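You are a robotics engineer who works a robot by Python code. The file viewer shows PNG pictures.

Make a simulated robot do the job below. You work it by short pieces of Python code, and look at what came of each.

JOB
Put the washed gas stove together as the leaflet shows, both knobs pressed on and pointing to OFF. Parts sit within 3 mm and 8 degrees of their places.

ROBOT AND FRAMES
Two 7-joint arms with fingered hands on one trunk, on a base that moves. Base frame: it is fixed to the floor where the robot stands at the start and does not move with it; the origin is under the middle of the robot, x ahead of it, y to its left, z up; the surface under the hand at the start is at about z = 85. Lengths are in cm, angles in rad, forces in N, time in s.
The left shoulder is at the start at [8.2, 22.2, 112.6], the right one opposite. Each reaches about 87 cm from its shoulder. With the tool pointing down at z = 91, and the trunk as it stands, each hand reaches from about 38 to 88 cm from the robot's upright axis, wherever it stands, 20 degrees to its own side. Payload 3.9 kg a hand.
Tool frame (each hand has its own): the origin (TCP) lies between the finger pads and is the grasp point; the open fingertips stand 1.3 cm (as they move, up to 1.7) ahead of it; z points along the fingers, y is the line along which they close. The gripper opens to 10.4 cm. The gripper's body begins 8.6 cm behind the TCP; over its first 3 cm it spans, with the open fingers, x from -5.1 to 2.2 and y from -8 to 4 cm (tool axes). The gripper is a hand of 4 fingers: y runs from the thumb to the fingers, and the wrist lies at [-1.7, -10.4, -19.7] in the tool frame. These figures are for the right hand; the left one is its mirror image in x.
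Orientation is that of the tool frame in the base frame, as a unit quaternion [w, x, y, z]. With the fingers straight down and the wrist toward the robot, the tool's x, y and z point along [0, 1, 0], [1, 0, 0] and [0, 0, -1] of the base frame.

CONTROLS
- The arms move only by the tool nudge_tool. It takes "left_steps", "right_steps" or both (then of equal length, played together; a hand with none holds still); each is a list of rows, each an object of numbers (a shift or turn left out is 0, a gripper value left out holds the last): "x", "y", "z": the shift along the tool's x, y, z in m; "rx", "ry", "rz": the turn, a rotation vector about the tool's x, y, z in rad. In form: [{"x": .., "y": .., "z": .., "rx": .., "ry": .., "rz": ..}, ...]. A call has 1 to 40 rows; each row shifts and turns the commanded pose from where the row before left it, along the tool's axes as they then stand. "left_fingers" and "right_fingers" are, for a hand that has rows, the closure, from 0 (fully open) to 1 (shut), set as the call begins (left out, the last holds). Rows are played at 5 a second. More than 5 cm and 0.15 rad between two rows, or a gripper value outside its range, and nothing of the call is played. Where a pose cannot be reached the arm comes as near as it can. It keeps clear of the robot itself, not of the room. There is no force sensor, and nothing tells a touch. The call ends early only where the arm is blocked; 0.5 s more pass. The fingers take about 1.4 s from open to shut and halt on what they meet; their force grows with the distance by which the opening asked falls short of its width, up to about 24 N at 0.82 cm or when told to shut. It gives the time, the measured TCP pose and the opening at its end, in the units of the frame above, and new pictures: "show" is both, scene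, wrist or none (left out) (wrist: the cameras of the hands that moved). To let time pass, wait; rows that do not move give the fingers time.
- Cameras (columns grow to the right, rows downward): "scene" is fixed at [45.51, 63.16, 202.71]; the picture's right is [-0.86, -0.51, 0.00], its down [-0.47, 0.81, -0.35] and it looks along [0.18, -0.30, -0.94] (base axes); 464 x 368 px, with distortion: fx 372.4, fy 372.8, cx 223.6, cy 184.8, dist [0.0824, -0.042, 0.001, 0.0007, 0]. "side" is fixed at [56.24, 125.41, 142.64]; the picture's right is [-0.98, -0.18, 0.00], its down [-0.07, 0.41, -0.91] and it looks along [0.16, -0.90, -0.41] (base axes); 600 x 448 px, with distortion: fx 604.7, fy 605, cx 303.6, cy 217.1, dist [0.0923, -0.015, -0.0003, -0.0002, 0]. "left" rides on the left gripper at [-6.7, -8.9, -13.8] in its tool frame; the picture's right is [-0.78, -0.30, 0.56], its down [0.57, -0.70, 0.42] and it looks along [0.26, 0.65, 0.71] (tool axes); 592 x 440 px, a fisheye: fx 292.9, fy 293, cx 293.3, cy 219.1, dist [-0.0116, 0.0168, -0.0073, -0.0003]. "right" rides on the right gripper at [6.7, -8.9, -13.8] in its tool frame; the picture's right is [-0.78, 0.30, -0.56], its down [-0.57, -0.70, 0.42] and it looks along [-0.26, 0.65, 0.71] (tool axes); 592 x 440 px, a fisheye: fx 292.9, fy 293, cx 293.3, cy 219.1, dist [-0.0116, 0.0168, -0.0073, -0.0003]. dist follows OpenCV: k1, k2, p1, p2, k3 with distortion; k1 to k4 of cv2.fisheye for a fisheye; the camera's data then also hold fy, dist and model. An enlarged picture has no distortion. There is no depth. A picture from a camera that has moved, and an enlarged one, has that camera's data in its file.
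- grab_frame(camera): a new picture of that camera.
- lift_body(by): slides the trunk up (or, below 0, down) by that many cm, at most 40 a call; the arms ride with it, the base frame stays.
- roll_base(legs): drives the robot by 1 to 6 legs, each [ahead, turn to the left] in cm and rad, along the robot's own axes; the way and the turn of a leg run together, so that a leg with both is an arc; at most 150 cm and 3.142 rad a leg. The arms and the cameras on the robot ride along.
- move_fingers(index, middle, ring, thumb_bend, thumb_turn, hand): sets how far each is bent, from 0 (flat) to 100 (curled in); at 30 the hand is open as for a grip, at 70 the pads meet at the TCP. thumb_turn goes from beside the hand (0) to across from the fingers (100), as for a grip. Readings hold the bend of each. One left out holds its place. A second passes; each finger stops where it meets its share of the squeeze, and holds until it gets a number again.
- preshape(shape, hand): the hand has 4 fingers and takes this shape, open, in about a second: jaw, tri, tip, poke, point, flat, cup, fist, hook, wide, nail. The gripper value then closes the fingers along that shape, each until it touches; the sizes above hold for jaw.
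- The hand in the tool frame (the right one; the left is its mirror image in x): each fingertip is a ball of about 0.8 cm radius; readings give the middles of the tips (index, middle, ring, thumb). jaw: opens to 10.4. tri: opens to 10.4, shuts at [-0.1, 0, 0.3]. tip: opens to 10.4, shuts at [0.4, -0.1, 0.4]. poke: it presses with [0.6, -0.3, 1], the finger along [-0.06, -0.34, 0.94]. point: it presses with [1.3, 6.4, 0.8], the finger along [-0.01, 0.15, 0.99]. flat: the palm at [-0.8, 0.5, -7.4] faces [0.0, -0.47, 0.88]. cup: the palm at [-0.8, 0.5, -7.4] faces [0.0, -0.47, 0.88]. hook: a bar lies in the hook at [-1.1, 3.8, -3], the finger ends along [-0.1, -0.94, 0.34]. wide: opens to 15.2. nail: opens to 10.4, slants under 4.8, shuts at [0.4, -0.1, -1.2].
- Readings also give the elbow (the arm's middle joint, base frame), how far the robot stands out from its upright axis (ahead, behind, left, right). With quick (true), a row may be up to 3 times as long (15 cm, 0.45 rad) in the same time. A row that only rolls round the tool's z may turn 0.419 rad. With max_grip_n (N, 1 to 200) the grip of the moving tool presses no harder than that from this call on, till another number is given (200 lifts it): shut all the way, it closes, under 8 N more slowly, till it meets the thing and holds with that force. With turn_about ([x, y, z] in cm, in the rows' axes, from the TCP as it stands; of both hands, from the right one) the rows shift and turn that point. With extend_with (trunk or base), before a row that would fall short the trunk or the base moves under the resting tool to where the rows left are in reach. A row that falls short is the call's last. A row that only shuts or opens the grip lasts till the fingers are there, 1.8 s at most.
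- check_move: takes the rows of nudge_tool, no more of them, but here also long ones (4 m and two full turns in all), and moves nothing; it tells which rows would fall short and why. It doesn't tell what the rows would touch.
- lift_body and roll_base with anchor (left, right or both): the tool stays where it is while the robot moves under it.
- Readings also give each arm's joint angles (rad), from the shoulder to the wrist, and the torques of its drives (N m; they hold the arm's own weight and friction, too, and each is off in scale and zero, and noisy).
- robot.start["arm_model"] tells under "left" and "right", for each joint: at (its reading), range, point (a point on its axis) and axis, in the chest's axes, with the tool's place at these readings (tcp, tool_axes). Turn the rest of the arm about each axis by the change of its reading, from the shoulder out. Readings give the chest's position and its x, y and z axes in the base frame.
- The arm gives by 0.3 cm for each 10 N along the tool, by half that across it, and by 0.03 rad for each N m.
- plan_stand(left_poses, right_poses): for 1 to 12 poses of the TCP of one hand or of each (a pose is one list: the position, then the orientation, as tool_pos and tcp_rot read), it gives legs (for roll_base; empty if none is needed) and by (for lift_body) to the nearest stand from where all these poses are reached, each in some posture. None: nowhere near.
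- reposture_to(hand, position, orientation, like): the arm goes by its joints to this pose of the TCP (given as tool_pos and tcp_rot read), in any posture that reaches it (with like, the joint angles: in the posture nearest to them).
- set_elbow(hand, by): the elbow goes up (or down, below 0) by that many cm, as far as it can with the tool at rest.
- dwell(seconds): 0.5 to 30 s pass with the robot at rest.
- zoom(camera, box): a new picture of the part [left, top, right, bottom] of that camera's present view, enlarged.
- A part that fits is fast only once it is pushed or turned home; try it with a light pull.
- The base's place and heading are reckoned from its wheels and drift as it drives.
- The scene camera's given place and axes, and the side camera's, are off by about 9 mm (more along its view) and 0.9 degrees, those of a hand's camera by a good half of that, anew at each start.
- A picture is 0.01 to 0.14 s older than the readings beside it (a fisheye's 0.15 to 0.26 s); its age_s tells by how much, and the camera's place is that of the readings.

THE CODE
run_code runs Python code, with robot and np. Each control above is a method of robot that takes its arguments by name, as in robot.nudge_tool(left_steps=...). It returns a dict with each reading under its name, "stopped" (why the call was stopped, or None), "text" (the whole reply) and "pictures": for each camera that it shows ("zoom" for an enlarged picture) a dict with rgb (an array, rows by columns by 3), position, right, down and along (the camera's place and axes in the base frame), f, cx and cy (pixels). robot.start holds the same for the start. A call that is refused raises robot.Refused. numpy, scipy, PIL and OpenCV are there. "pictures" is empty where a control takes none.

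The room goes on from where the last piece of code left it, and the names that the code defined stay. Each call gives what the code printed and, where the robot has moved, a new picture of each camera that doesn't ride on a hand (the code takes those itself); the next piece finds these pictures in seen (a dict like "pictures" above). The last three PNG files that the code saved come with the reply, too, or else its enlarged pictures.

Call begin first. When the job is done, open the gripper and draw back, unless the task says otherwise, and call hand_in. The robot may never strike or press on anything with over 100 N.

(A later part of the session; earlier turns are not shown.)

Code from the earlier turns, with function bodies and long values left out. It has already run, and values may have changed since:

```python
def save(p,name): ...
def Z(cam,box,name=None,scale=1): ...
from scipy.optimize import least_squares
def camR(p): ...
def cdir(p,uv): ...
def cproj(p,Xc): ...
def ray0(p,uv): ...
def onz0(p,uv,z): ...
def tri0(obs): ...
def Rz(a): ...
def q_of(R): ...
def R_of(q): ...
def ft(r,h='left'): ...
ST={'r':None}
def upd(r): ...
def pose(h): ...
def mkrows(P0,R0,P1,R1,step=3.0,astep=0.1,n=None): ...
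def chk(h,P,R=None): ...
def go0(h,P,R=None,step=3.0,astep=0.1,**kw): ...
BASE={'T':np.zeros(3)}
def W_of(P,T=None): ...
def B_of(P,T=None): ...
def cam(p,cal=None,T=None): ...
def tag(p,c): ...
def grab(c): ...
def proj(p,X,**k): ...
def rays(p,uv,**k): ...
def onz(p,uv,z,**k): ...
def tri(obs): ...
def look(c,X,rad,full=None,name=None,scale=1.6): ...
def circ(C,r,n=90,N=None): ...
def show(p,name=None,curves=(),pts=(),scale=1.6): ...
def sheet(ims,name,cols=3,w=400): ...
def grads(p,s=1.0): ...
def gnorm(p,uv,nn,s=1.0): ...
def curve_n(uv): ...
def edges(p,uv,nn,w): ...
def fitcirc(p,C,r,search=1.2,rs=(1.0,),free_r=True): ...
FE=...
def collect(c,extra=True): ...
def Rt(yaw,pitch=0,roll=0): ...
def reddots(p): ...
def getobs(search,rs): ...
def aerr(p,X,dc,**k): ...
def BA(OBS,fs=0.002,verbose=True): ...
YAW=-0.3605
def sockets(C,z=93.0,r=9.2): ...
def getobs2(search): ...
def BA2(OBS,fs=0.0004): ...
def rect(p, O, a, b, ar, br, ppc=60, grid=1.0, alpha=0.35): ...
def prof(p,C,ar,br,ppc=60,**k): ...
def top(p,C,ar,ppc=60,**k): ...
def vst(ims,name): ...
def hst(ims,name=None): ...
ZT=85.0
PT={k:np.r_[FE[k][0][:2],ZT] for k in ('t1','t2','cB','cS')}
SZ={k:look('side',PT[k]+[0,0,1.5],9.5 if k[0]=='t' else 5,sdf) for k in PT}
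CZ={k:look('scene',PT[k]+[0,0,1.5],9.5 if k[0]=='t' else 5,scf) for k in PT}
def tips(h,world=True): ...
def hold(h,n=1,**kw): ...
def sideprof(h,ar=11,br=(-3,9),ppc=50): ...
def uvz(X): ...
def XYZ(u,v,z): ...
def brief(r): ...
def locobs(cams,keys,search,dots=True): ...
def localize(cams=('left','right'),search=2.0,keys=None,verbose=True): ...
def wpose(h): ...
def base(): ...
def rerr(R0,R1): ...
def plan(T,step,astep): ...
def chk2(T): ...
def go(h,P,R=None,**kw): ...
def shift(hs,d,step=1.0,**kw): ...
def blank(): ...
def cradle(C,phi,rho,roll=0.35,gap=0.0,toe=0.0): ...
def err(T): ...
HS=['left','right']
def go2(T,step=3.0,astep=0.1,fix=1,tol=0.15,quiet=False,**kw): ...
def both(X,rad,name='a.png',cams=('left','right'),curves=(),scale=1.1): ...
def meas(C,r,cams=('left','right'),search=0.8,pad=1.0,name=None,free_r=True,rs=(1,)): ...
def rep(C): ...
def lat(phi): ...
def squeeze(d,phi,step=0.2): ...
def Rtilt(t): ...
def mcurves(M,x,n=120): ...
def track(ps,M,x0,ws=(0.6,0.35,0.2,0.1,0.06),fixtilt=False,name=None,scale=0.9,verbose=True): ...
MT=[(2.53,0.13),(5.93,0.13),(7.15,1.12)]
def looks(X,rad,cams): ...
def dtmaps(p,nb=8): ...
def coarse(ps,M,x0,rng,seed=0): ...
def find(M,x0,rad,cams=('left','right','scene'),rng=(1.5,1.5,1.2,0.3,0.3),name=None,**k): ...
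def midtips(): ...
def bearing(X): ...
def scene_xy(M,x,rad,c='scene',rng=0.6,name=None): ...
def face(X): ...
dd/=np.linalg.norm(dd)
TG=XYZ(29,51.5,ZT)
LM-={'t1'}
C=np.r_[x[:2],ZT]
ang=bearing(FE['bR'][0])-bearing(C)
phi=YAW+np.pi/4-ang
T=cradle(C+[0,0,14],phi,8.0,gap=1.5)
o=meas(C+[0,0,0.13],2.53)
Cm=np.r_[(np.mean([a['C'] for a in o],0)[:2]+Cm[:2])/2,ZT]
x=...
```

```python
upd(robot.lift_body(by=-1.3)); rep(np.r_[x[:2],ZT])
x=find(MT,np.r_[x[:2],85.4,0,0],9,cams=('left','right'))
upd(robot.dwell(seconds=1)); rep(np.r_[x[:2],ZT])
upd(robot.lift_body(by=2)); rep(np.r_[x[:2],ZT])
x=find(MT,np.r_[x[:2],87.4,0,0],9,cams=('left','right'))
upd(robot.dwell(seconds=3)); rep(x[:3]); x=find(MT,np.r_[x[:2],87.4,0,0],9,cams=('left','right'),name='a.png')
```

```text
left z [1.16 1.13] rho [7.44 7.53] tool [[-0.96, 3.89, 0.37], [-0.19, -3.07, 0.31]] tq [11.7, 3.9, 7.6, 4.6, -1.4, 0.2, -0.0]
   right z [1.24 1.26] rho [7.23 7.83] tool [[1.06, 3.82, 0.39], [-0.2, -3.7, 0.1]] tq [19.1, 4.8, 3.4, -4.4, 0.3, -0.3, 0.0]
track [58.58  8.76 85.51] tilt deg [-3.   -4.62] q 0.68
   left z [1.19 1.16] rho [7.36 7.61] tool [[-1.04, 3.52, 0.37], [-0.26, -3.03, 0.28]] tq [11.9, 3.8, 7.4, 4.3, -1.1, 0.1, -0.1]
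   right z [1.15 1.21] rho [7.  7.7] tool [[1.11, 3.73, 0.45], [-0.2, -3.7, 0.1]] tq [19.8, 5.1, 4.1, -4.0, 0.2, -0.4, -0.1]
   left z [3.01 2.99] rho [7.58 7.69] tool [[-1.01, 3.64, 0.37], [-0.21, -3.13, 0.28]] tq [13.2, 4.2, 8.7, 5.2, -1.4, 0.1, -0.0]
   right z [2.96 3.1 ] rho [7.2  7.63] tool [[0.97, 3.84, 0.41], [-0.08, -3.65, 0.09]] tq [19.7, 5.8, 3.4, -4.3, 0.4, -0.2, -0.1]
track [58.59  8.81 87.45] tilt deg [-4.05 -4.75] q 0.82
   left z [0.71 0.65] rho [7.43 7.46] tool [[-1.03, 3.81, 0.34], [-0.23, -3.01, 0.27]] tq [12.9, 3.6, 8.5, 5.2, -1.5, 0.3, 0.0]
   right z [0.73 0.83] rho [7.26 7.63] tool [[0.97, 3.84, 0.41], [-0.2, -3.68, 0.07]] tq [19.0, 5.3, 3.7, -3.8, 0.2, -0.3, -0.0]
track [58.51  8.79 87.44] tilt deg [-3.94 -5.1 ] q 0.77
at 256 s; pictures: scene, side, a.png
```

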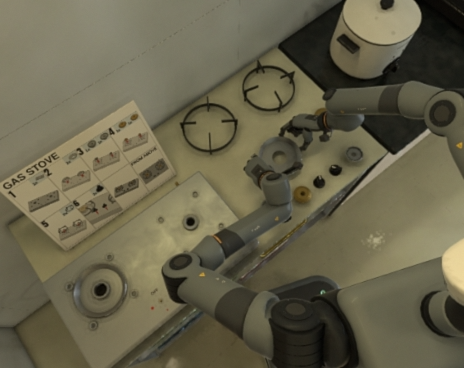

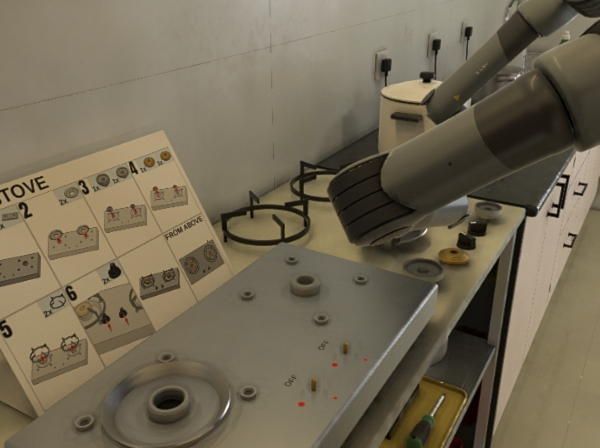

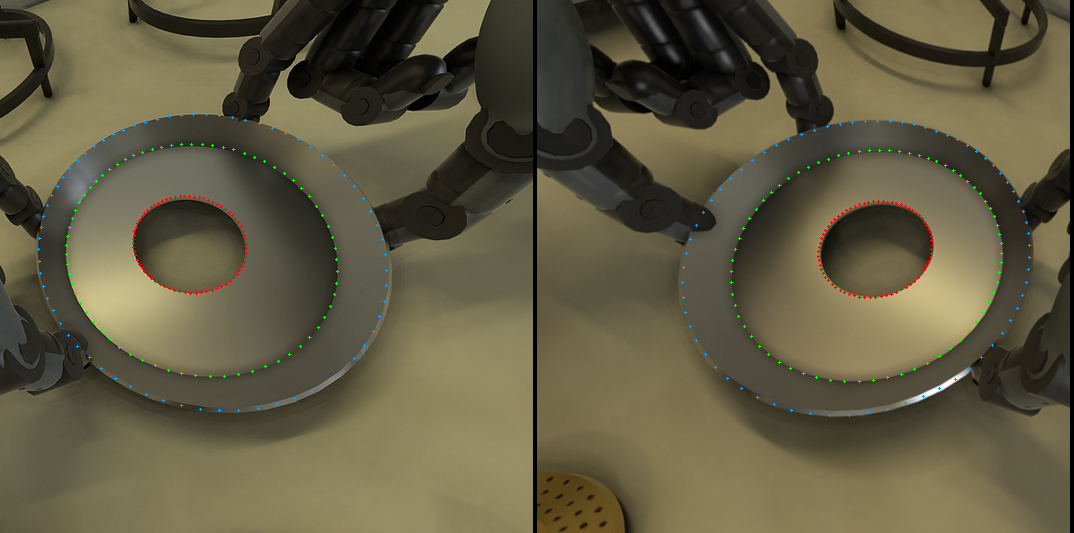

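```python
off=x[:3]-midtips()
upd(robot.lift_body(by=10))
B=FE['bR'][0]; da=bearing(B)-bearing(x); a0=base()[1]
r=upd(robot.roll_base(legs=[[0,float(da)]])); print(brief(r))
dth=base()[1]-a0; off=Rz(dth)@off; phi+=dth; tl=(Rz(dth)@np.r_[x[3:],0])[:2]
O=localize(keys=['s0','s1','s2','s3','bR'],search=1.5)
rep(midtips()+off)
x=find(MT,np.r_[midtips()+off,tl],9,cams=('left','right'),name='a.png'); print(x[:3]-B)
```

```text
['robot x, y, heading: [13.78, 46.41, -0.07]']
T [0.6696, 0.649, 0.0031] shift [ 0.06 -0.04] n 6 med err 0.034
[('l', 's3', 0.02, -0.01), ('l', 'd1', 0.02, 0.03), ('l', 'd2', -0.02, -0.02), ('l', 'd0', 0.02, 0.03), ('r', 's3', -0.09, 0.01), ('r', 'd0', -0.16, -0.06)]
   left z [0.63 0.62] rho [7.65 7.51] tool [[-0.98, 3.87, 0.37], [-0.23, -3.01, 0.27]] tq [12.9, 3.4, 8.4, 4.8, -1.4, 0.0, 0.0]
   right z [0.79 0.92] rho [7.28 7.62] tool [[0.98, 3.65, 0.41], [-0.09, -3.73, 0.08]] tq [19.0, 5.9, 3.7, -4.3, 0.2, -0.2, -0.2]
track [72.59 43.55 97.71] tilt deg [-0.96 -2.79] q 0.67
[ 1.77 -0.45  3.6 ]
at 260 s; pictures: scene, side, a.png
```

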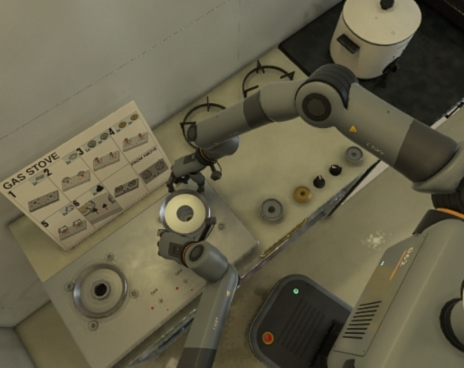

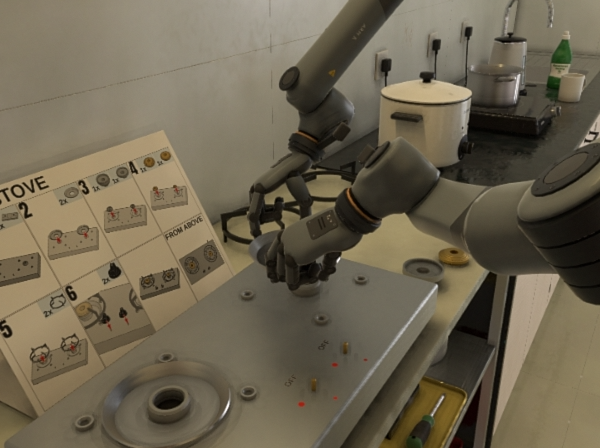

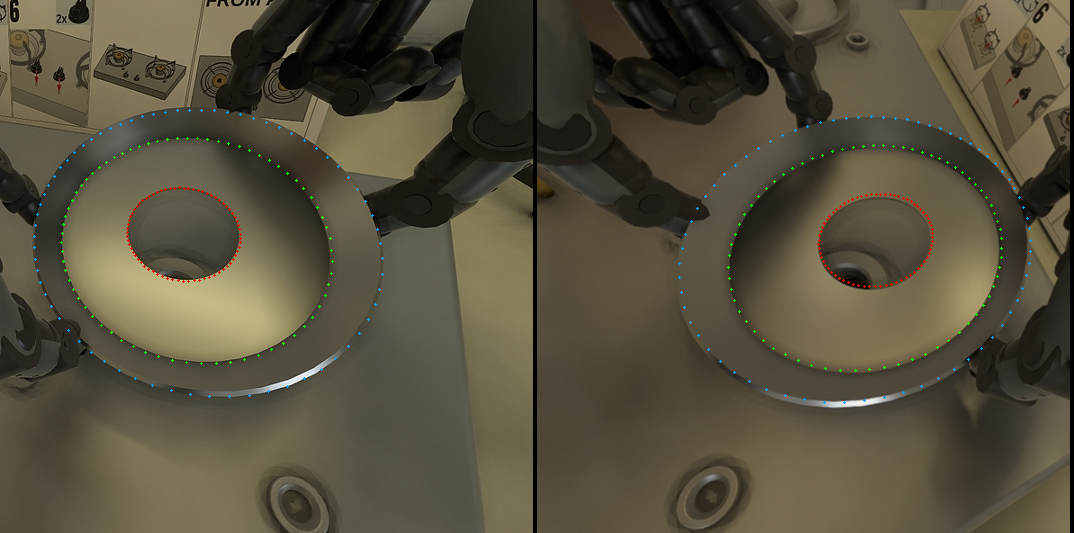

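```python
off=x[:3]-midtips()
shift(HS,np.r_[(B-x[:3])[:2],0],step=0.3)
upd(robot.lift_body(by=float(94.7-(midtips()+off)[2]))); rep(B)
x=find(MT,np.r_[midtips()+off,x[3:]],9,rng=(.8,.8,.6,.15,.15),name='b.png'); print(x[:3]-B)
c,q=scene_xy(MT,x,9); print(c-B,q)
```

```text
left z [0.72 0.75] rho [7.54 7.55] tool [[-1.02, 3.79, 0.42], [-0.23, -3.01, 0.27]] tq [11.7, 3.4, 8.2, 4.8, -1.6, 0.2, 0.1]
   right z [1.1  1.11] rho [7.42 7.57] tool [[0.91, 3.93, 0.3], [-0.16, -3.61, 0.1]] tq [18.4, 5.3, 3.9, -4.0, 0.2, -0.2, -0.1]
track [70.83 43.92 94.9 ] tilt deg [ 0.24 -3.62] q 0.71
[ 0.01 -0.07  0.79]
[ 0.01 -0.15  0.79] 0.9
at 263 s; pictures: scene, side, b.png
```

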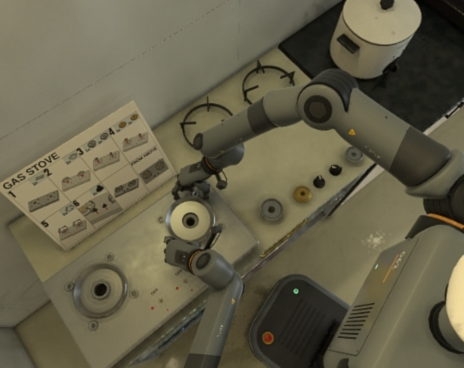

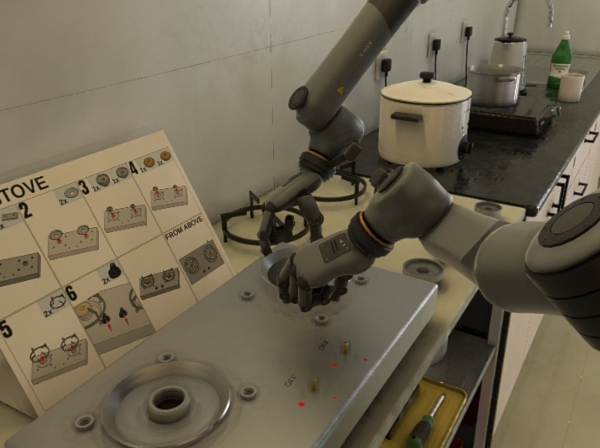

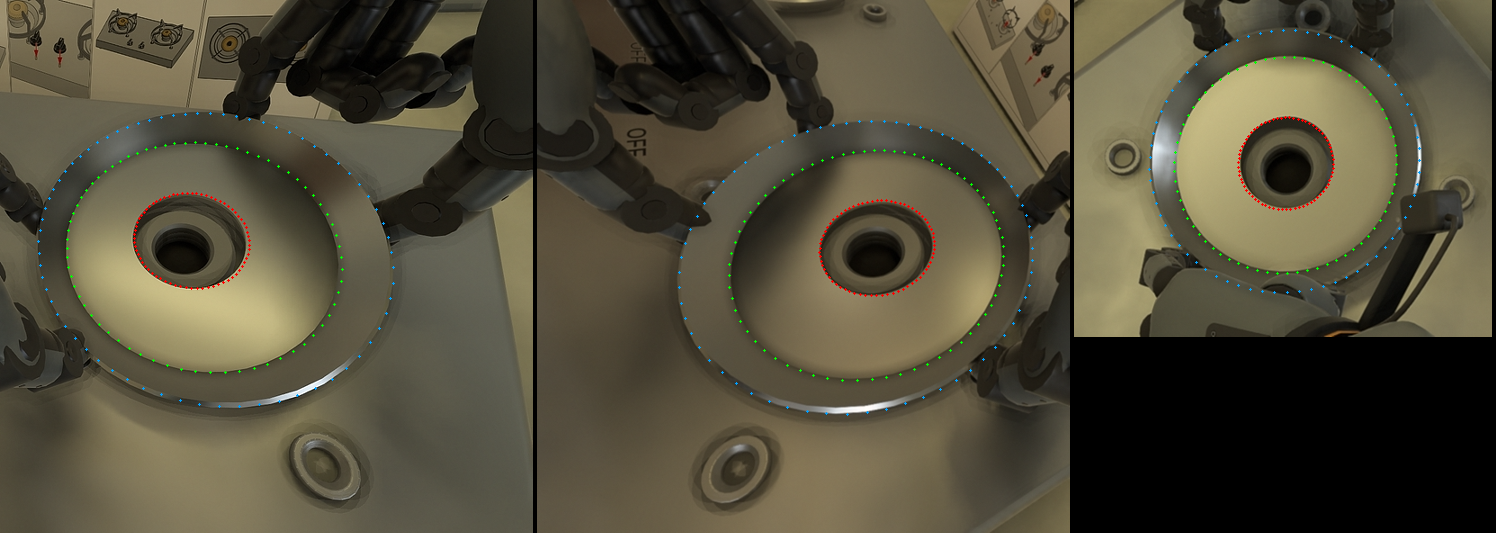

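```python
shift(HS,[0,0.1,0],step=0.3)
shift(HS,[0,0,-1.3],step=0.2); rep(B)
x=find(MT,np.r_[B[:2],93.5,x[3:]],9,rng=(.8,.8,.7,.15,.15),name='a.png'); print(x[:3]-B)
if x[2]<93.8 and np.linalg.norm((x[:3]-B)[:2])<0.3:
    squeeze(-0.8,phi,step=0.08); rep(B)
    squeeze(-1.0,phi,step=0.1); rep(B)
    x=find(MT,np.r_[B[:2],92.8,0,0],9,rng=(.5,.5,.8,.15,.15),name='b.png'); print(x[:3]-B)
```

```text
left z [-0.49 -0.46] rho [7.5  7.63] tool [[-0.97, 3.68, 0.42], [-0.17, -3.16, 0.26]] tq [11.6, 3.5, 8.1, 5.2, -1.5, 0.1, 0.0]
   right z [-0.25 -0.11] rho [7.22 7.46] tool [[1.02, 3.8, 0.43], [-0.06, -3.57, 0.08]] tq [19.6, 5.4, 3.6, -3.7, 0.3, -0.3, -0.1]
track [70.78 43.98 93.62] tilt deg [-1.21 -1.02] q 0.68
[-0.04 -0.01 -0.48]
   left z [-0.38 -0.34] rho [8.25 8.36] tool [[-0.99, 3.88, 0.42], [-0.23, -3.03, 0.27]] tq [11.3, 4.9, 7.8, 5.5, -1.4, 0.0, -0.0]
   right z [-0.03  0.11] rho [7.75 8.07] tool [[1.02, 3.8, 0.43], [-0.06, -3.57, 0.08]] tq [19.8, 5.5, 3.2, -3.6, 0.2, -0.1, -0.1]
   left z [-0.46 -0.4 ] rho [9.31 9.25] tool [[-0.99, 3.88, 0.42], [-0.35, -2.96, 0.29]] tq [10.7, 5.0, 7.7, 5.0, -1.3, 0.0, -0.0]
   right z [-0.24 -0.1 ] rho [8.53 8.96] tool [[1.02, 3.8, 0.43], [-0.06, -3.57, 0.08]] tq [19.0, 5.2, 3.2, -4.4, 0.2, -0.1, -0.1]
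track [70.66 43.99 92.67] tilt deg [ 0.19 -0.33] q 0.71
[-0.16 -0.   -1.44]
at 271 s; pictures: scene, side, a.png, b.png
```

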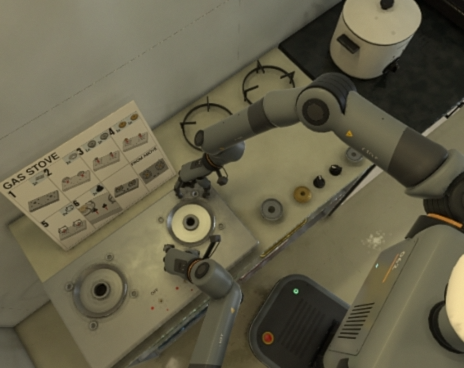

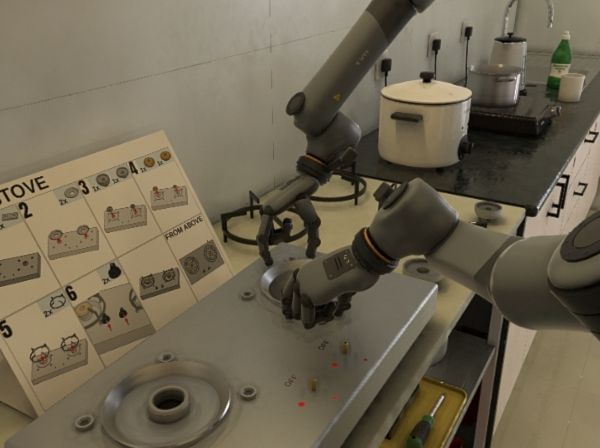

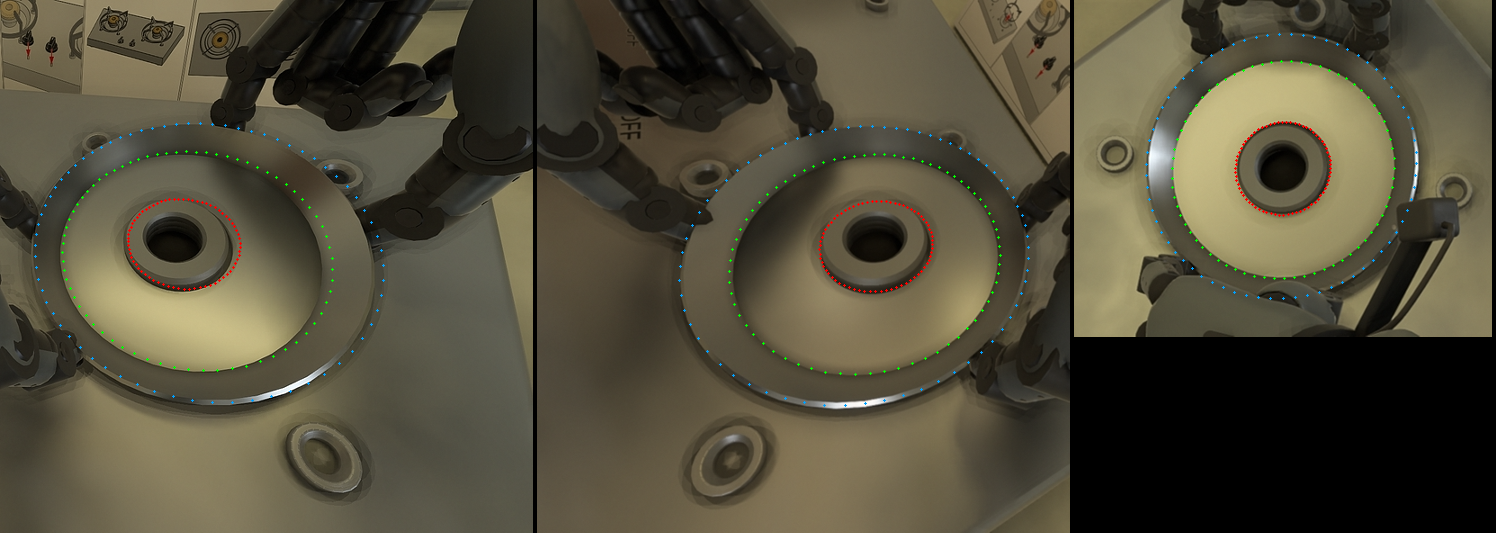

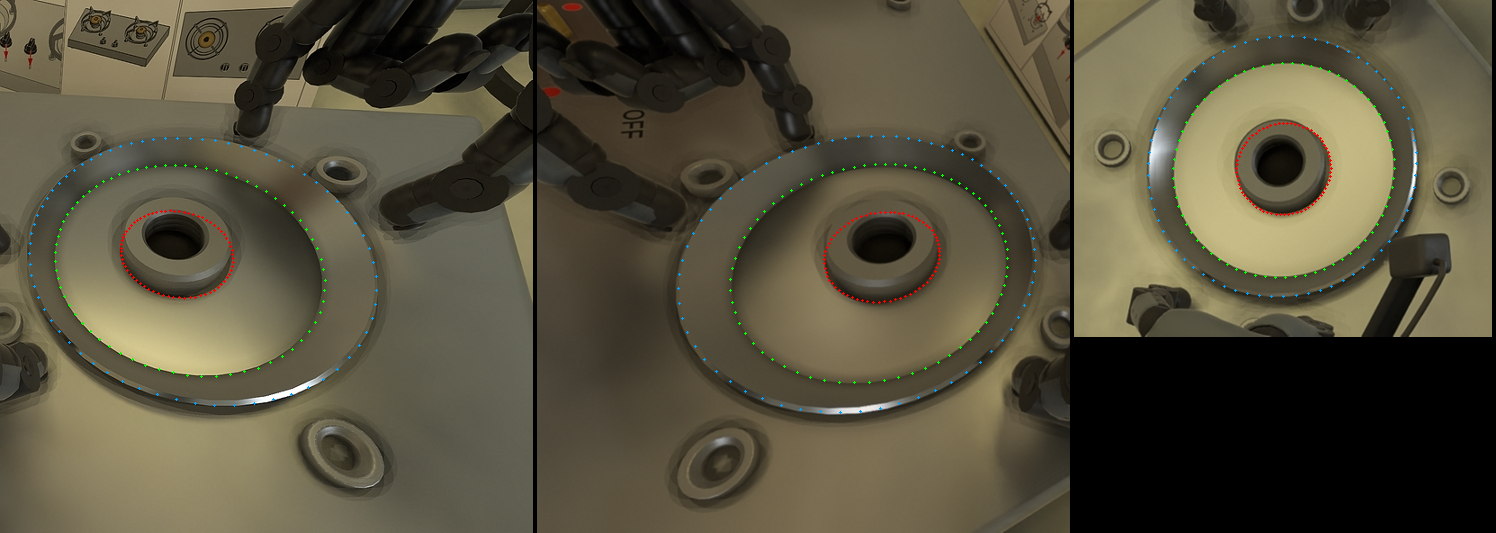

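```python
shift(HS,[0,0,13],step=2)
def rel(f,l,z):
    P,a=base(); return P+Rz(a)@np.array([f,l,0.])+[0,0,z]
a=base()[1]
T={'left':(rel(45,28,112),Rt(a)),'right':(rel(45,-25,112),Rt(a))}; print(chk2(T)); go2(T,fix=0)
for h in HS: print(ST['r'][h+'_joint angles'],ST['r'][h+'_elbow'])
print(ST['r']['chest position'])
def stovecheck(keys=('s0','s1','s2','s3','s4','s5','s6','s7')):
    f=grab('scene'); out={}
    for k in keys:
        p=look('scene',FE[k][0],2.2,f); o=fitcirc(p,*FE[k],0.5)
        if o and o['q']>0.75: out[k]=(o['C']-FE[k][0])[:2].round(2).tolist()
    print('stove',out)
stovecheck()
for k in ('bL','bR'):
    B=FE[k][0]; x,q=track(looks([B[0],B[1],93],9,('side','scene')),MT[1:],np.r_[B[:2],92.6,0,0],ws=(0.2,0.1,0.06)); print(x[:3]-B)
# body tops from the earlier unobstructed views
for k,r,z in (('bB',3.7,88.5),('bS',2.9,88.7)):
    M=[(r,0),(r-0.3,0),(r-2.5 if k=='bB' else 0.8,-0.55)]
    x=coarse([SZ[k],CZ[k]],M,np.r_[PT[k][:2],z,0,0],(1,1,.8,.001,.001)); x,q=track([SZ[k],CZ[k]],M,x,ws=(0.12,0.07),fixtilt=True,name=k+'.png'); PT[k]=np.r_[x[:2],ZT]; print(k,x)
hst([prof(SZ[k],PT[k],4.5,(-1.5,6),70,grid=0.5) for k in ('bB','bS')],'a.png')
```

```text
['right hand would fall short: row 2, 3, 4, 5, 6 (row 2: joint 3, 5 at its end (1 is at the shoulder); short by 0.8 cm and 0.017 rad; another posture of the arm reaches the last pose; with extend_with the robot looks for a place from which the rows are in reach)']
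SHORT {'left': (array([  4.18, -12.99,  -3.45]), np.float64(0.39790220276527655)), 'right': (array([12.52, 12.51, -3.34]), np.float64(0.4232767354611223))} ['right hand out of reach, approached as far as the arm can: row 3 (row 3: joint 3, 5 at its end (1 is at the shoulder); short by 1.1 cm and 0.017 rad)', 'robot x, y, heading: [13.78, 46.41, -0.071]']
Traceback (most recent call last):
  File "code49", line 6, in <module>
    T={'left':(rel(45,28,112),Rt(a)),'right':(rel(45,-25,112),Rt(a))}; print(chk2(T)); go2(T,fix=0)
                                                                                       ~~~^^^^^^^^^
  File "code26", line 10, in go2
    if r.get('stopped') or any(np.linalg.norm(e)>1.5 or a>0.06 for e,a in E.values()): print('SHORT',E,brief(r)); raise RuntimeError('move fell short')
                                                                                                                  ^^^^^^^^^^^^^^^^^^^^^^^^^^^^^^^^^^^^^
RuntimeError: move fell short
at 274 s; pictures: scene, side
```

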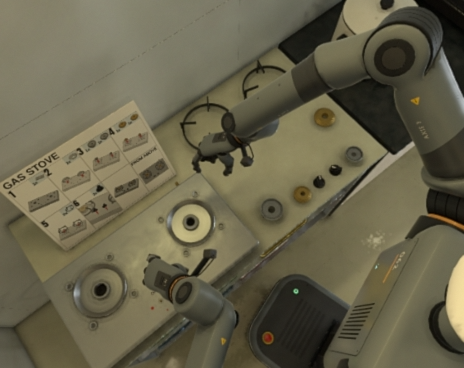

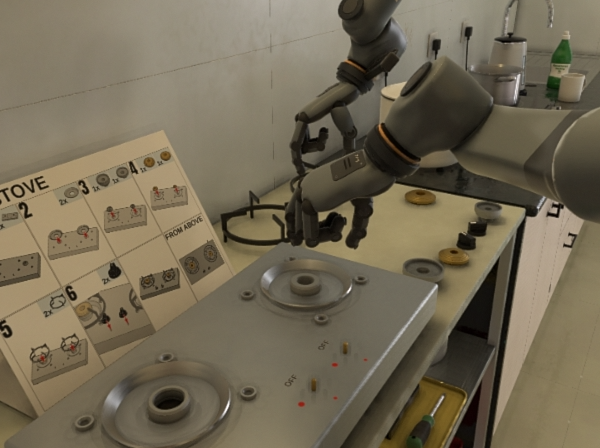

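```python
print(ST['r']['chest position'],ST['r']['trunk travel left (down, up)'],wpose('right')[0],ST['r']['right_joint angles'])
_go2=go2
def go2(T,**k):
    t=chk2(T)
    if not t[0].startswith('every'): print(t); raise RuntimeError('not in reach')
    return _go2(T,**k)
def repost(h,P,R,like=None):
    kw=dict(like=like) if like else {}
    r=upd(robot.reposture_to(hand=h,position=[float(v) for v in B_of(P)],orientation=q_of(Rz(-BASE['T'][2])@R),**kw)); print(brief(r),r[h+'_joint angles'],wpose(h)[0]-P); return r
upd(robot.lift_body(by=8))
go('left',rel(45,28,118),Rt(a),fix=0)
repost('right',rel(45,-25,120),Rt(a),like=[0.9,1.2,-0.8,1.9,-1.6,1.5,-2.2])
```

```text
[13.81, 46.29, 136.73] [-82.0, 12.0] [ 70.03  31.61 108.66] [2.203, 0.757, -2.578, 1.782, -2.637, -0.058, -0.841]
go {'left': ([-0.54, 0.14, 0.07], 0.008)}
['robot x, y, heading: [13.78, 46.41, -0.071]'] [0.604, 1.791, -0.733, 2.299, -2.042, 0.888, -2.129] [-0.05 -0.07  0.03]
at 282 s; pictures: scene, side
```

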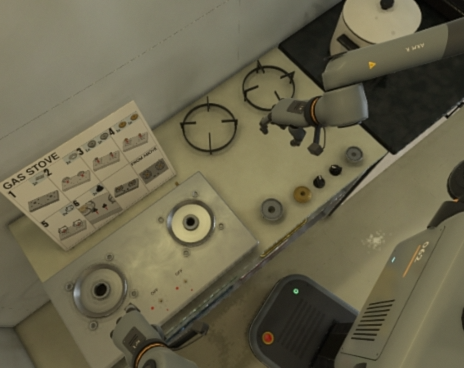

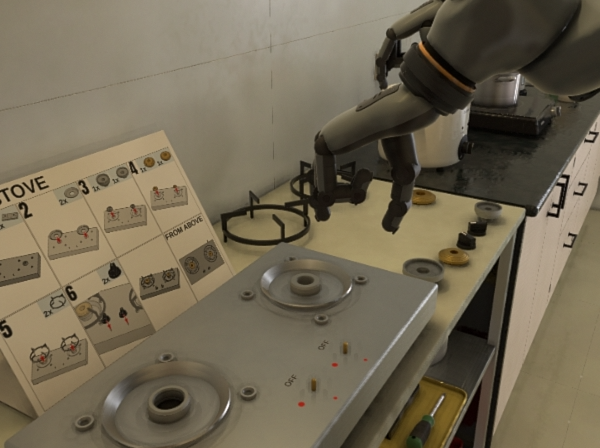

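```python
def stovecheck(keys=('s0','s1','s2','s3','s4','s5','s6','s7')):
    f=grab('scene'); out={}
    for k in keys:
        p=look('scene',FE[k][0],2.2,f); o=fitcirc(p,*FE[k],0.5)
        if o and o['q']>0.75: out[k]=(o['C']-FE[k][0])[:2].round(2).tolist()
    print('stove',out)
stovecheck()
for k in ('bL','bR'):
    B=FE[k][0]; x,q=track(looks([B[0],B[1],93],9,('side','scene')),MT[1:],np.r_[B[:2],92.6,0,0],ws=(0.2,0.1,0.06)); print(x[:3]-B)
MB={}
for k,r,z in (('bB',3.7,88.5),('bS',2.9,88.7)):
    M=[(r,0),(r-0.3,0),(1.2 if k=='bB' else 0.8,-0.55)]; MB[k]=M
    x=coarse([SZ[k],CZ[k]],M,np.r_[PT[k][:2],z,0,0],(1,1,.8,.001,.001)); x,q=track([SZ[k],CZ[k]],M,x,ws=(0.12,0.07),fixtilt=True,name=k+'.png'); PT[k]=np.r_[x[:2],ZT]; print(k,x)
hst([prof(SZ[k],PT[k],4.5,(-1.5,6),70,grid=0.5) for k in ('bB','bS')],'a.png')
print(ST['r']['chest position'],ST['r']['left_joint angles'],ST['r']['left_elbow'],ST['r']['right_elbow'])
```

```text
stove {'s0': [-0.0, 0.0], 's1': [-0.0, 0.0], 's2': [-0.01, -0.0], 's3': [-0.0, -0.0], 's4': [-0.0, -0.0], 's5': [0.0, 0.01], 's6': [0.0, -0.0], 's7': [-0.02, -0.01]}
track [81.9  73.09 92.57] tilt deg [0.28 0.05] q 0.80
[ 0.14  0.05 -1.54]
track [70.76 43.97 92.62] tilt deg [-0.03 -0.17] q 0.76
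[-0.06 -0.03 -1.49]
track [52.13 26.25 88.4 ] tilt deg [0.05 0.02] q 0.99
bB [52.13 26.25 88.4   0.    0.  ]
track [37.88 -4.59 88.41] tilt deg [ 0.04 -0.05] q 0.94
bS [37.88 -4.59 88.41  0.   -0.  ]
[13.81, 46.37, 144.65] [-0.213, 1.82, -0.274, 2.506, 0.592, -0.799, 1.368] [26.34, 96.53, 150.43] [22.56, -4.65, 151.21]
at 282 s; pictures: bB.png, bS.png, a.png
```

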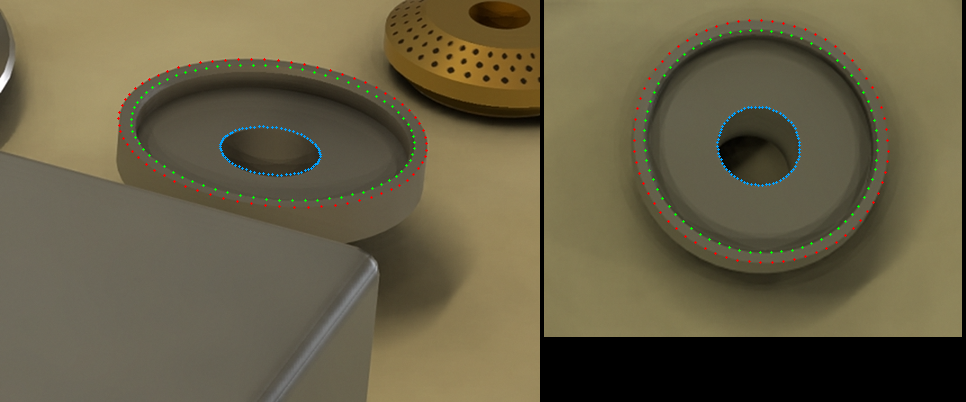

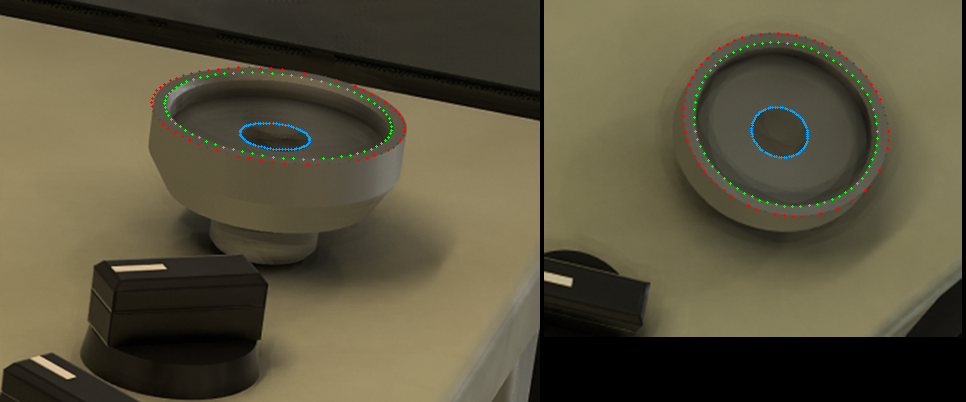

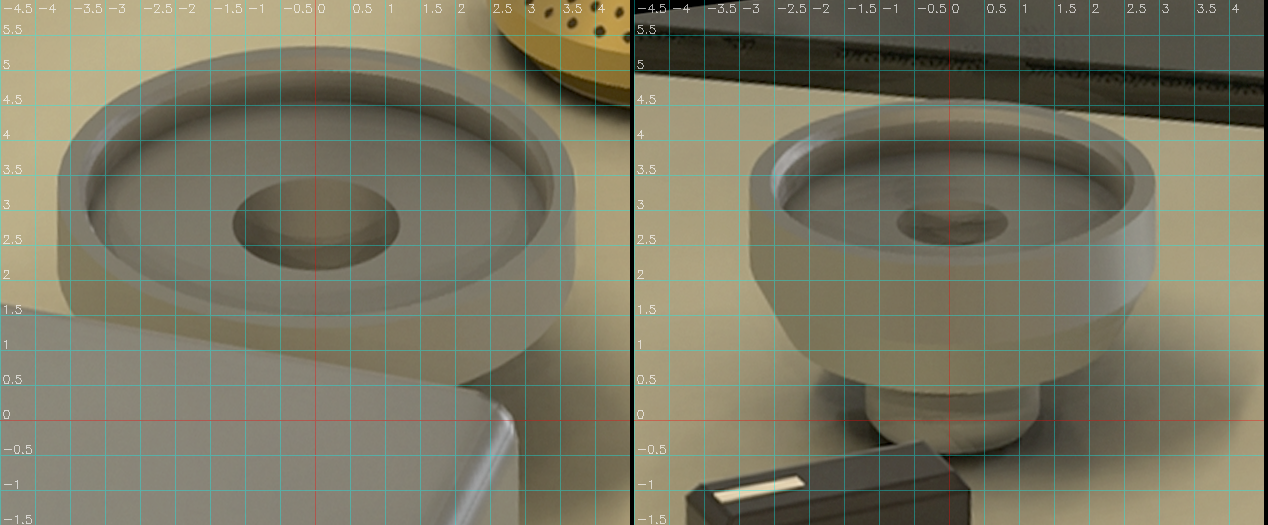

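```python
r=upd(robot.lift_body(by=-18,anchor='both')); print(brief(r),r['chest position'])
upd(robot.preshape(shape='tri',hand='right'))
P=PT['bB']+[0,0,16]
for yw in (YAW,YAW+0.3): print(chk2({'right':(P,Rt(yw))}))
go('right',P,Rt(YAW+0.15),step=2.5)
print(ST['r']['right_joint angles'],ST['r']['right_elbow'],ST['r']['left_elbow'],ft(ST['r'],'right'))
print(chk2({'right':(PT['bB']+[0,0,3],Rt(YAW+0.15))}))
LM-={'bL','bR'}
FE['hB']=(PT['bB']+[0,0,2.85],1.2); FE['hS']=(PT['bS']+[0,0,2.85],0.8); LM|={'hB','hS'}
O=localize(search=0.8)
hst([grab('left')['rgb'],grab('right')['rgb']],'b.png')
```

```text
['left hand out of reach, approached as far as the arm can: row 1', 'robot x, y, heading: [13.78, 46.41, -0.071]'] [13.81, 46.27, 139.27]
['every row is in reach']
['every row is in reach']
go {'right': ([-0.07, -0.1, 0.06], 0.004)}
[0.401, 1.307, -0.894, 2.372, -2.738, 1.251, -1.719] [26.63, -3.6, 131.5] [24.34, 95.75, 147.62] ([[1.19, 5.93, 0.28], [-1.04, 6.04, 0.39], [-3.07, -0.78, -5.41], [0.01, -6.04, 0.13]], [30.0, 30.0, 95.0, 36.0, 98.0], 9.62)
['every row is in reach']
T [0.6782, 0.5059, 0.0024] shift [ 0.04 -0.19] n 17 med err 0.065
[('l', 's0', 0.11, -0.14), ('l', 's1', 0.11, -0.08), ('l', 's2', 0.03, -0.07), ('l', 's3', 0.06, -0.16), ('l', 's4', 0.08, -0.0), ('l', 's6', 0.01, 0.04), ('l', 's7', 0.03, 0.0), ('l', 'd1', -0.01, -0.05), ('l', 'd3', -0.02, -0.01), ('l', 'd0', -0.02, -0.06), ('l', 'd2', -0.03, -0.02), ('r', 'cB', 0.0, 0.27), ('r', 'hB', -0.01, 0.07), ('r', 's0', -0.05, 0.04), ('r', 's1', -0.05, 0.04), ('r', 's2', -0.0, 0.05), ('r', 's3', -0.01, 0.03)]
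at 295 s; pictures: scene, side, b.png
```

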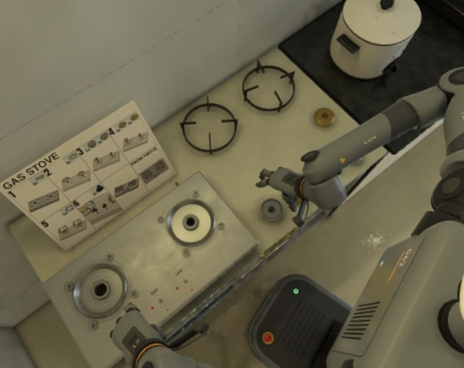

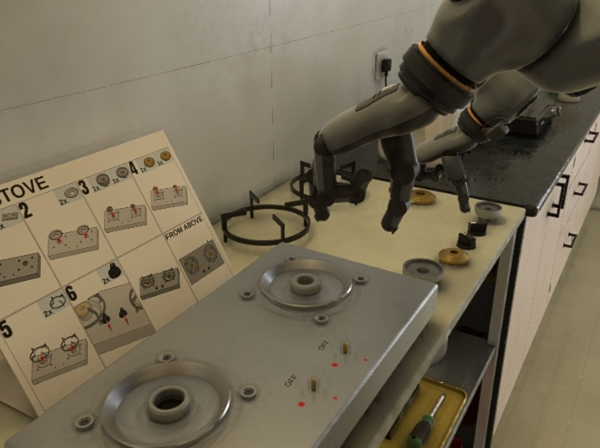

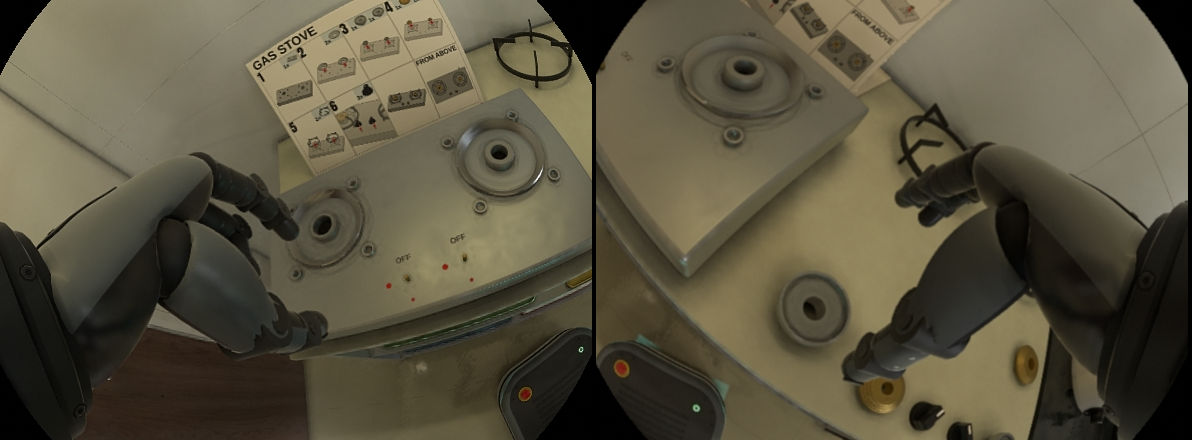

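```python
def relgrip(h,C):
    P,R=wpose(h); return (np.array(C)-P)@R
def fw_of(R): v=R[:,1].copy(); v[2]=0; return v/np.linalg.norm(v)
Rg=Rt(YAW+0.15)
go('right',PT['bB']+[0,0,6.5]+0.07*fw_of(Rg),Rg,step=2)
x=find(MB['bB'],np.r_[PT['bB'][:2],88.4,0,0],4.6,cams=('right',),rng=(.6,.6,.3,.01,.01),fixtilt=True); print(x[:2]-PT['bB'][:2])
go('right',np.r_[(x[:2]+PT['bB'][:2])/2,88.05]+0.07*fw_of(Rg),Rg,step=0.8,tol=0.1)
x=find(MB['bB'],np.r_[PT['bB'][:2],88.4,0,0],4.6,cams=('right',),rng=(.6,.6,.4,.01,.01),fixtilt=True); print('in tool',relgrip('right',x[:3]))
hst([show(look('right',x[:3],7),scale=1.1),show(look('scene',x[:3],8),scale=1.3)],'a.png')
```

```text
go {'right': ([0.12, -0.11, 0.14], 0.002)}
track [52.18 26.21 88.3 ] tilt deg [0.49 0.09] q 0.90
[ 0.05 -0.04]
go {'right': ([0.09, 0.04, 0.0], 0.004)}
track [52.11 26.1  88.35] tilt deg [ 0.55 -0.38] q 0.85
in tool [-0.2  -0.17 -0.3 ]
at 308 s; pictures: scene, side, a.png
```

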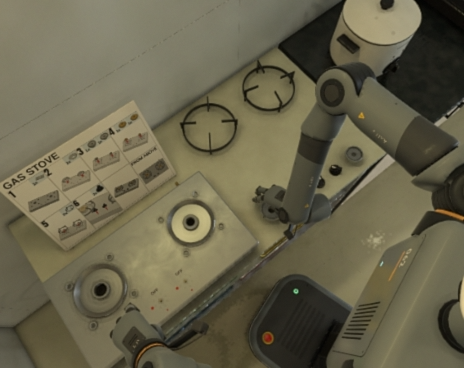

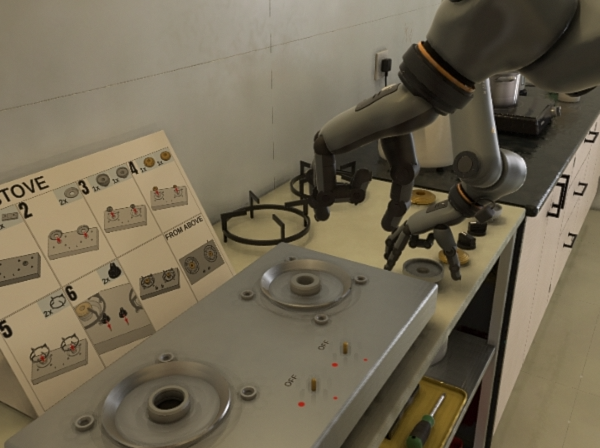

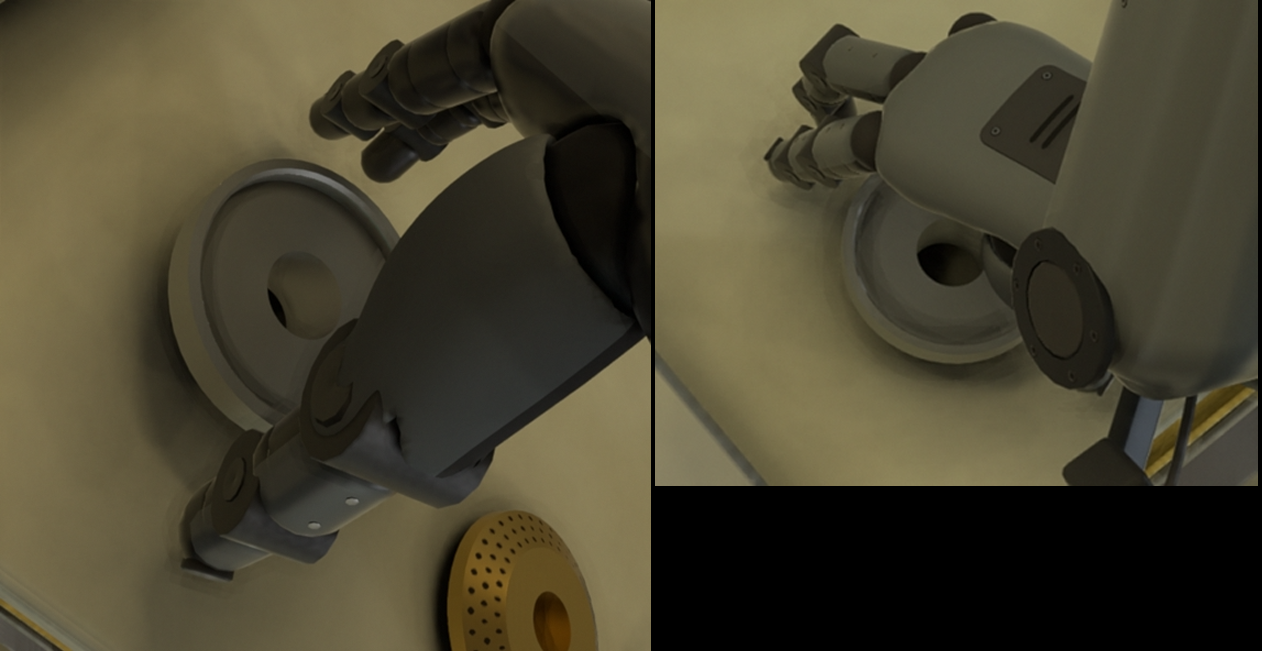

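```python
P,R=wpose('right'); shift('right',R@np.array([-0.17,-0.1,0]))
hold('right',8,right_fingers=1.0,max_grip_n=12); print(ft(ST['r'],'right'))
x=find(MB['bB'],np.r_[PT['bB'][:2],88.4,0,0],4.6,cams=('right','side'),rng=(.6,.6,.4,.15,.15)); print('in tool',relgrip('right',x[:3]))
LM-={'hB'}
shift('right',[0,0,2],step=0.5); print(ft(ST['r'],'right'))
x=find(MB['bB'],np.r_[x[:2],90.4,0,0],4.6,cams=('right','side'),rng=(.6,.6,.6,.15,.15),name='a.png'); print('in tool',relgrip('right',x[:3]))
```

```text
([[1.05, 4.38, 0.38], [-1.07, 4.42, 0.34], [-3.01, -0.5, -6.4], [0.0, -3.94, 0.32]], [42.0, 42.0, 100.0, 46.0, 100.0], 6.63)
track [52.43 26.01 88.34] tilt deg [ 0.06 -0.11] q 0.80
in tool [-0.07  0.2  -0.39]
([[1.05, 4.38, 0.38], [-1.07, 4.42, 0.34], [-2.98, -0.46, -6.48], [0.0, -3.94, 0.32]], [42.0, 42.0, 100.0, 46.0, 100.0], 6.63)
track [52.32 26.16 90.51] tilt deg [1.8  0.92] q 0.78
in tool [ 0.03  0.14 -0.34]
at 315 s; pictures: scene, side, a.png
```

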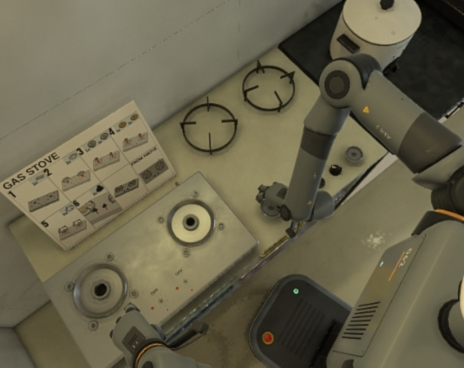

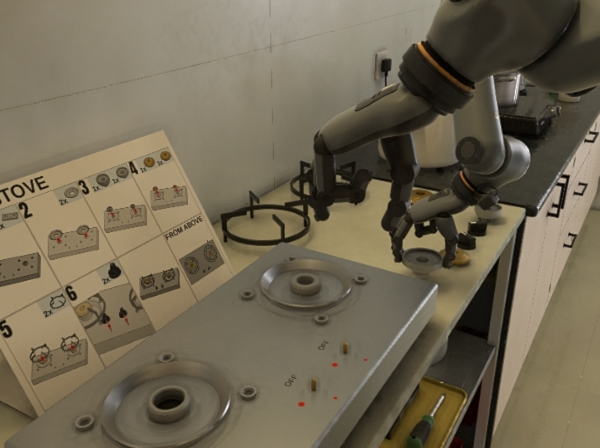

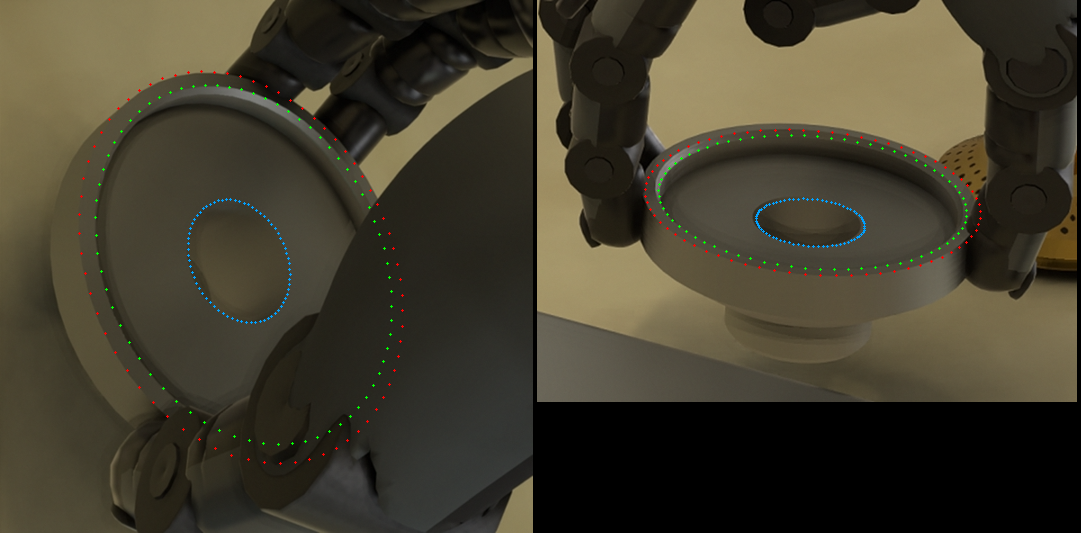

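```python
def track2(ps,M,x0,ws=(0.25,0.15,0.1,0.06,0.04),name=None,scale=0.9,sig=0.12,tilt_sig=0.2,verbose=True,curves=None,mask=None):
    ps=[p for p in ps if p is not None]; n0=len(x0); y=np.r_[x0,np.zeros(3*len(ps))]; cv=curves or (lambda x,n=120:mcurves(M,x,n))
    sg=np.array([sig if p['cam'] in HS else 0.02 for p in ps])
    # per-view coarse image shift
    for i,p in enumerate(ps):
        o,R=cam(p); dt=dtmaps(p); pxcm=p['f']/((y[:3]-o)@R)[2]; U=[proj(p,c) for c in cv(y[:n0])]; nn=np.concatenate([curve_n(u) for u in U]); U=np.concatenate(U)
        b=((np.arctan2(nn[:,1],nn[:,0])%np.pi)/np.pi*8).astype(int)%8; g=np.arange(-0.4,0.41,0.025); D=np.stack(np.meshgrid(g,g),-1).reshape(-1,2)
        iu=np.rint(U[None]+D[:,None]*pxcm).astype(int); c=np.minimum(dt[b[None],iu[...,1].clip(0,dt.shape[1]-1),iu[...,0].clip(0,dt.shape[2]-1)]/pxcm,0.15).mean(1)
        y[n0+3*i:n0+3*i+3]=R[:,:2]@D[c.argmin()]
    for w in ws[1:]:
        D=[]
        for i,p in enumerate(ps):
            o,R=cam(p); pxcm=p['f']/((y[:3]-o)@R)[2]; H,Wd=p['rgb'].shape[:2]
            for j,cu in enumerate(cv(y[:n0])):
                uv=proj(p,cu+y[n0+3*i:n0+3*i+3]); nn=curve_n(uv); ww=max(w*pxcm,2); s=np.linspace(-ww,ww,max(17,int(ww*6)))
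                G=gnorm(p,uv[:,None]+nn[:,None]*s[None,:,None],nn[:,None]); k=(np.minimum(G,0.15)*(1-0.6*(s/ww)**2)+0.01*G).argmax(1); g=G[np.arange(len(k)),k]
                ok=(k>0)&(k<len(s)-1)&(g>0.008)&(uv[:,0]>3)&(uv[:,1]>3)&(uv[:,0]<Wd-4)&(uv[:,1]<H-4)
                D.append((i,p,j,ok,uv+nn*s[k][:,None],nn,pxcm))
        fs=max(w/4,0.015)
        def fd(y):
            cs=cv(y[:n0]); return np.concatenate([(((proj(p,cs[j]+y[n0+3*i:n0+3*i+3])-E)*nn).sum(1)/pxcm)[ok] for i,p,j,ok,E,nn,pxcm in D])
        def f(y):
            e=fd(y)/fs; return np.r_[np.sign(e)*np.sqrt(np.log1p(e*e))*0.35,(y[n0:].reshape(-1,3)/sg[:,None]).ravel(),y[3:5]/tilt_sig]
        y=least_squares(f,y,max_nfev=20).x
    q=(np.abs(fd(y))<0.03).sum()/sum(len(d[3]) for d in D); x=y[:n0]; nu=y[n0:].reshape(-1,3)
    if verbose: print('trk',x[:3],'tilt',np.degrees(x[3:]).round(1),'q %.2f'%q,{p['cam']:nu[i].round(2).tolist() for i,p in enumerate(ps) if p['cam'] in HS})
    if name: hst([show(p,curves=[c+nu[i] for c in cv(x,70)],scale=scale) for i,p in enumerate(ps)],name)
    ST['nu']={p['cam']:nu[i] for i,p in enumerate(ps)}
    return x
def find(M,x0,rad,cams=('left','right','scene'),rng=(1.5,1.5,1.2,0.3,0.3),name=None,**k):
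    ps=looks(np.array(x0)[:3],rad,cams); ST['ps']=ps; x=coarse(ps,M,x0,rng)
    return track2(ps,M,x,name=name,**k)
x=find(MB['bB'],x,4.6,cams=('right','side'),rng=(.4,.4,.4,.1,.1),name='a.png')
def ingrip(h,x):
    P,R=wpose(h); return (x[:3]+ST['nu'].get(h,0)-P)@R, Rtilt(x[3:5])[:,2]@R
GR=ingrip('right',x); print(GR)
shift('right',[0,0,14],step=2)
def turn_to(b):
    r=upd(robot.roll_base(legs=[[0,float(YAW+b-base()[1])]])); print(brief(r),uvz(base()[0]))
a=base()[1]
print(chk2({'right':(rel(62,-18,104),Rt(a))}))
```

```text
trk [52.39 26.05 90.5 ] tilt [0.7 0.2] q 0.94 {'right': [-0.0, 0.03, -0.14]}
(array([-0.03,  0.22, -0.19]), array([-0.01,  0.01, -1.  ]))
['every row is in reach']
at 316 s; pictures: scene, side, a.png
```

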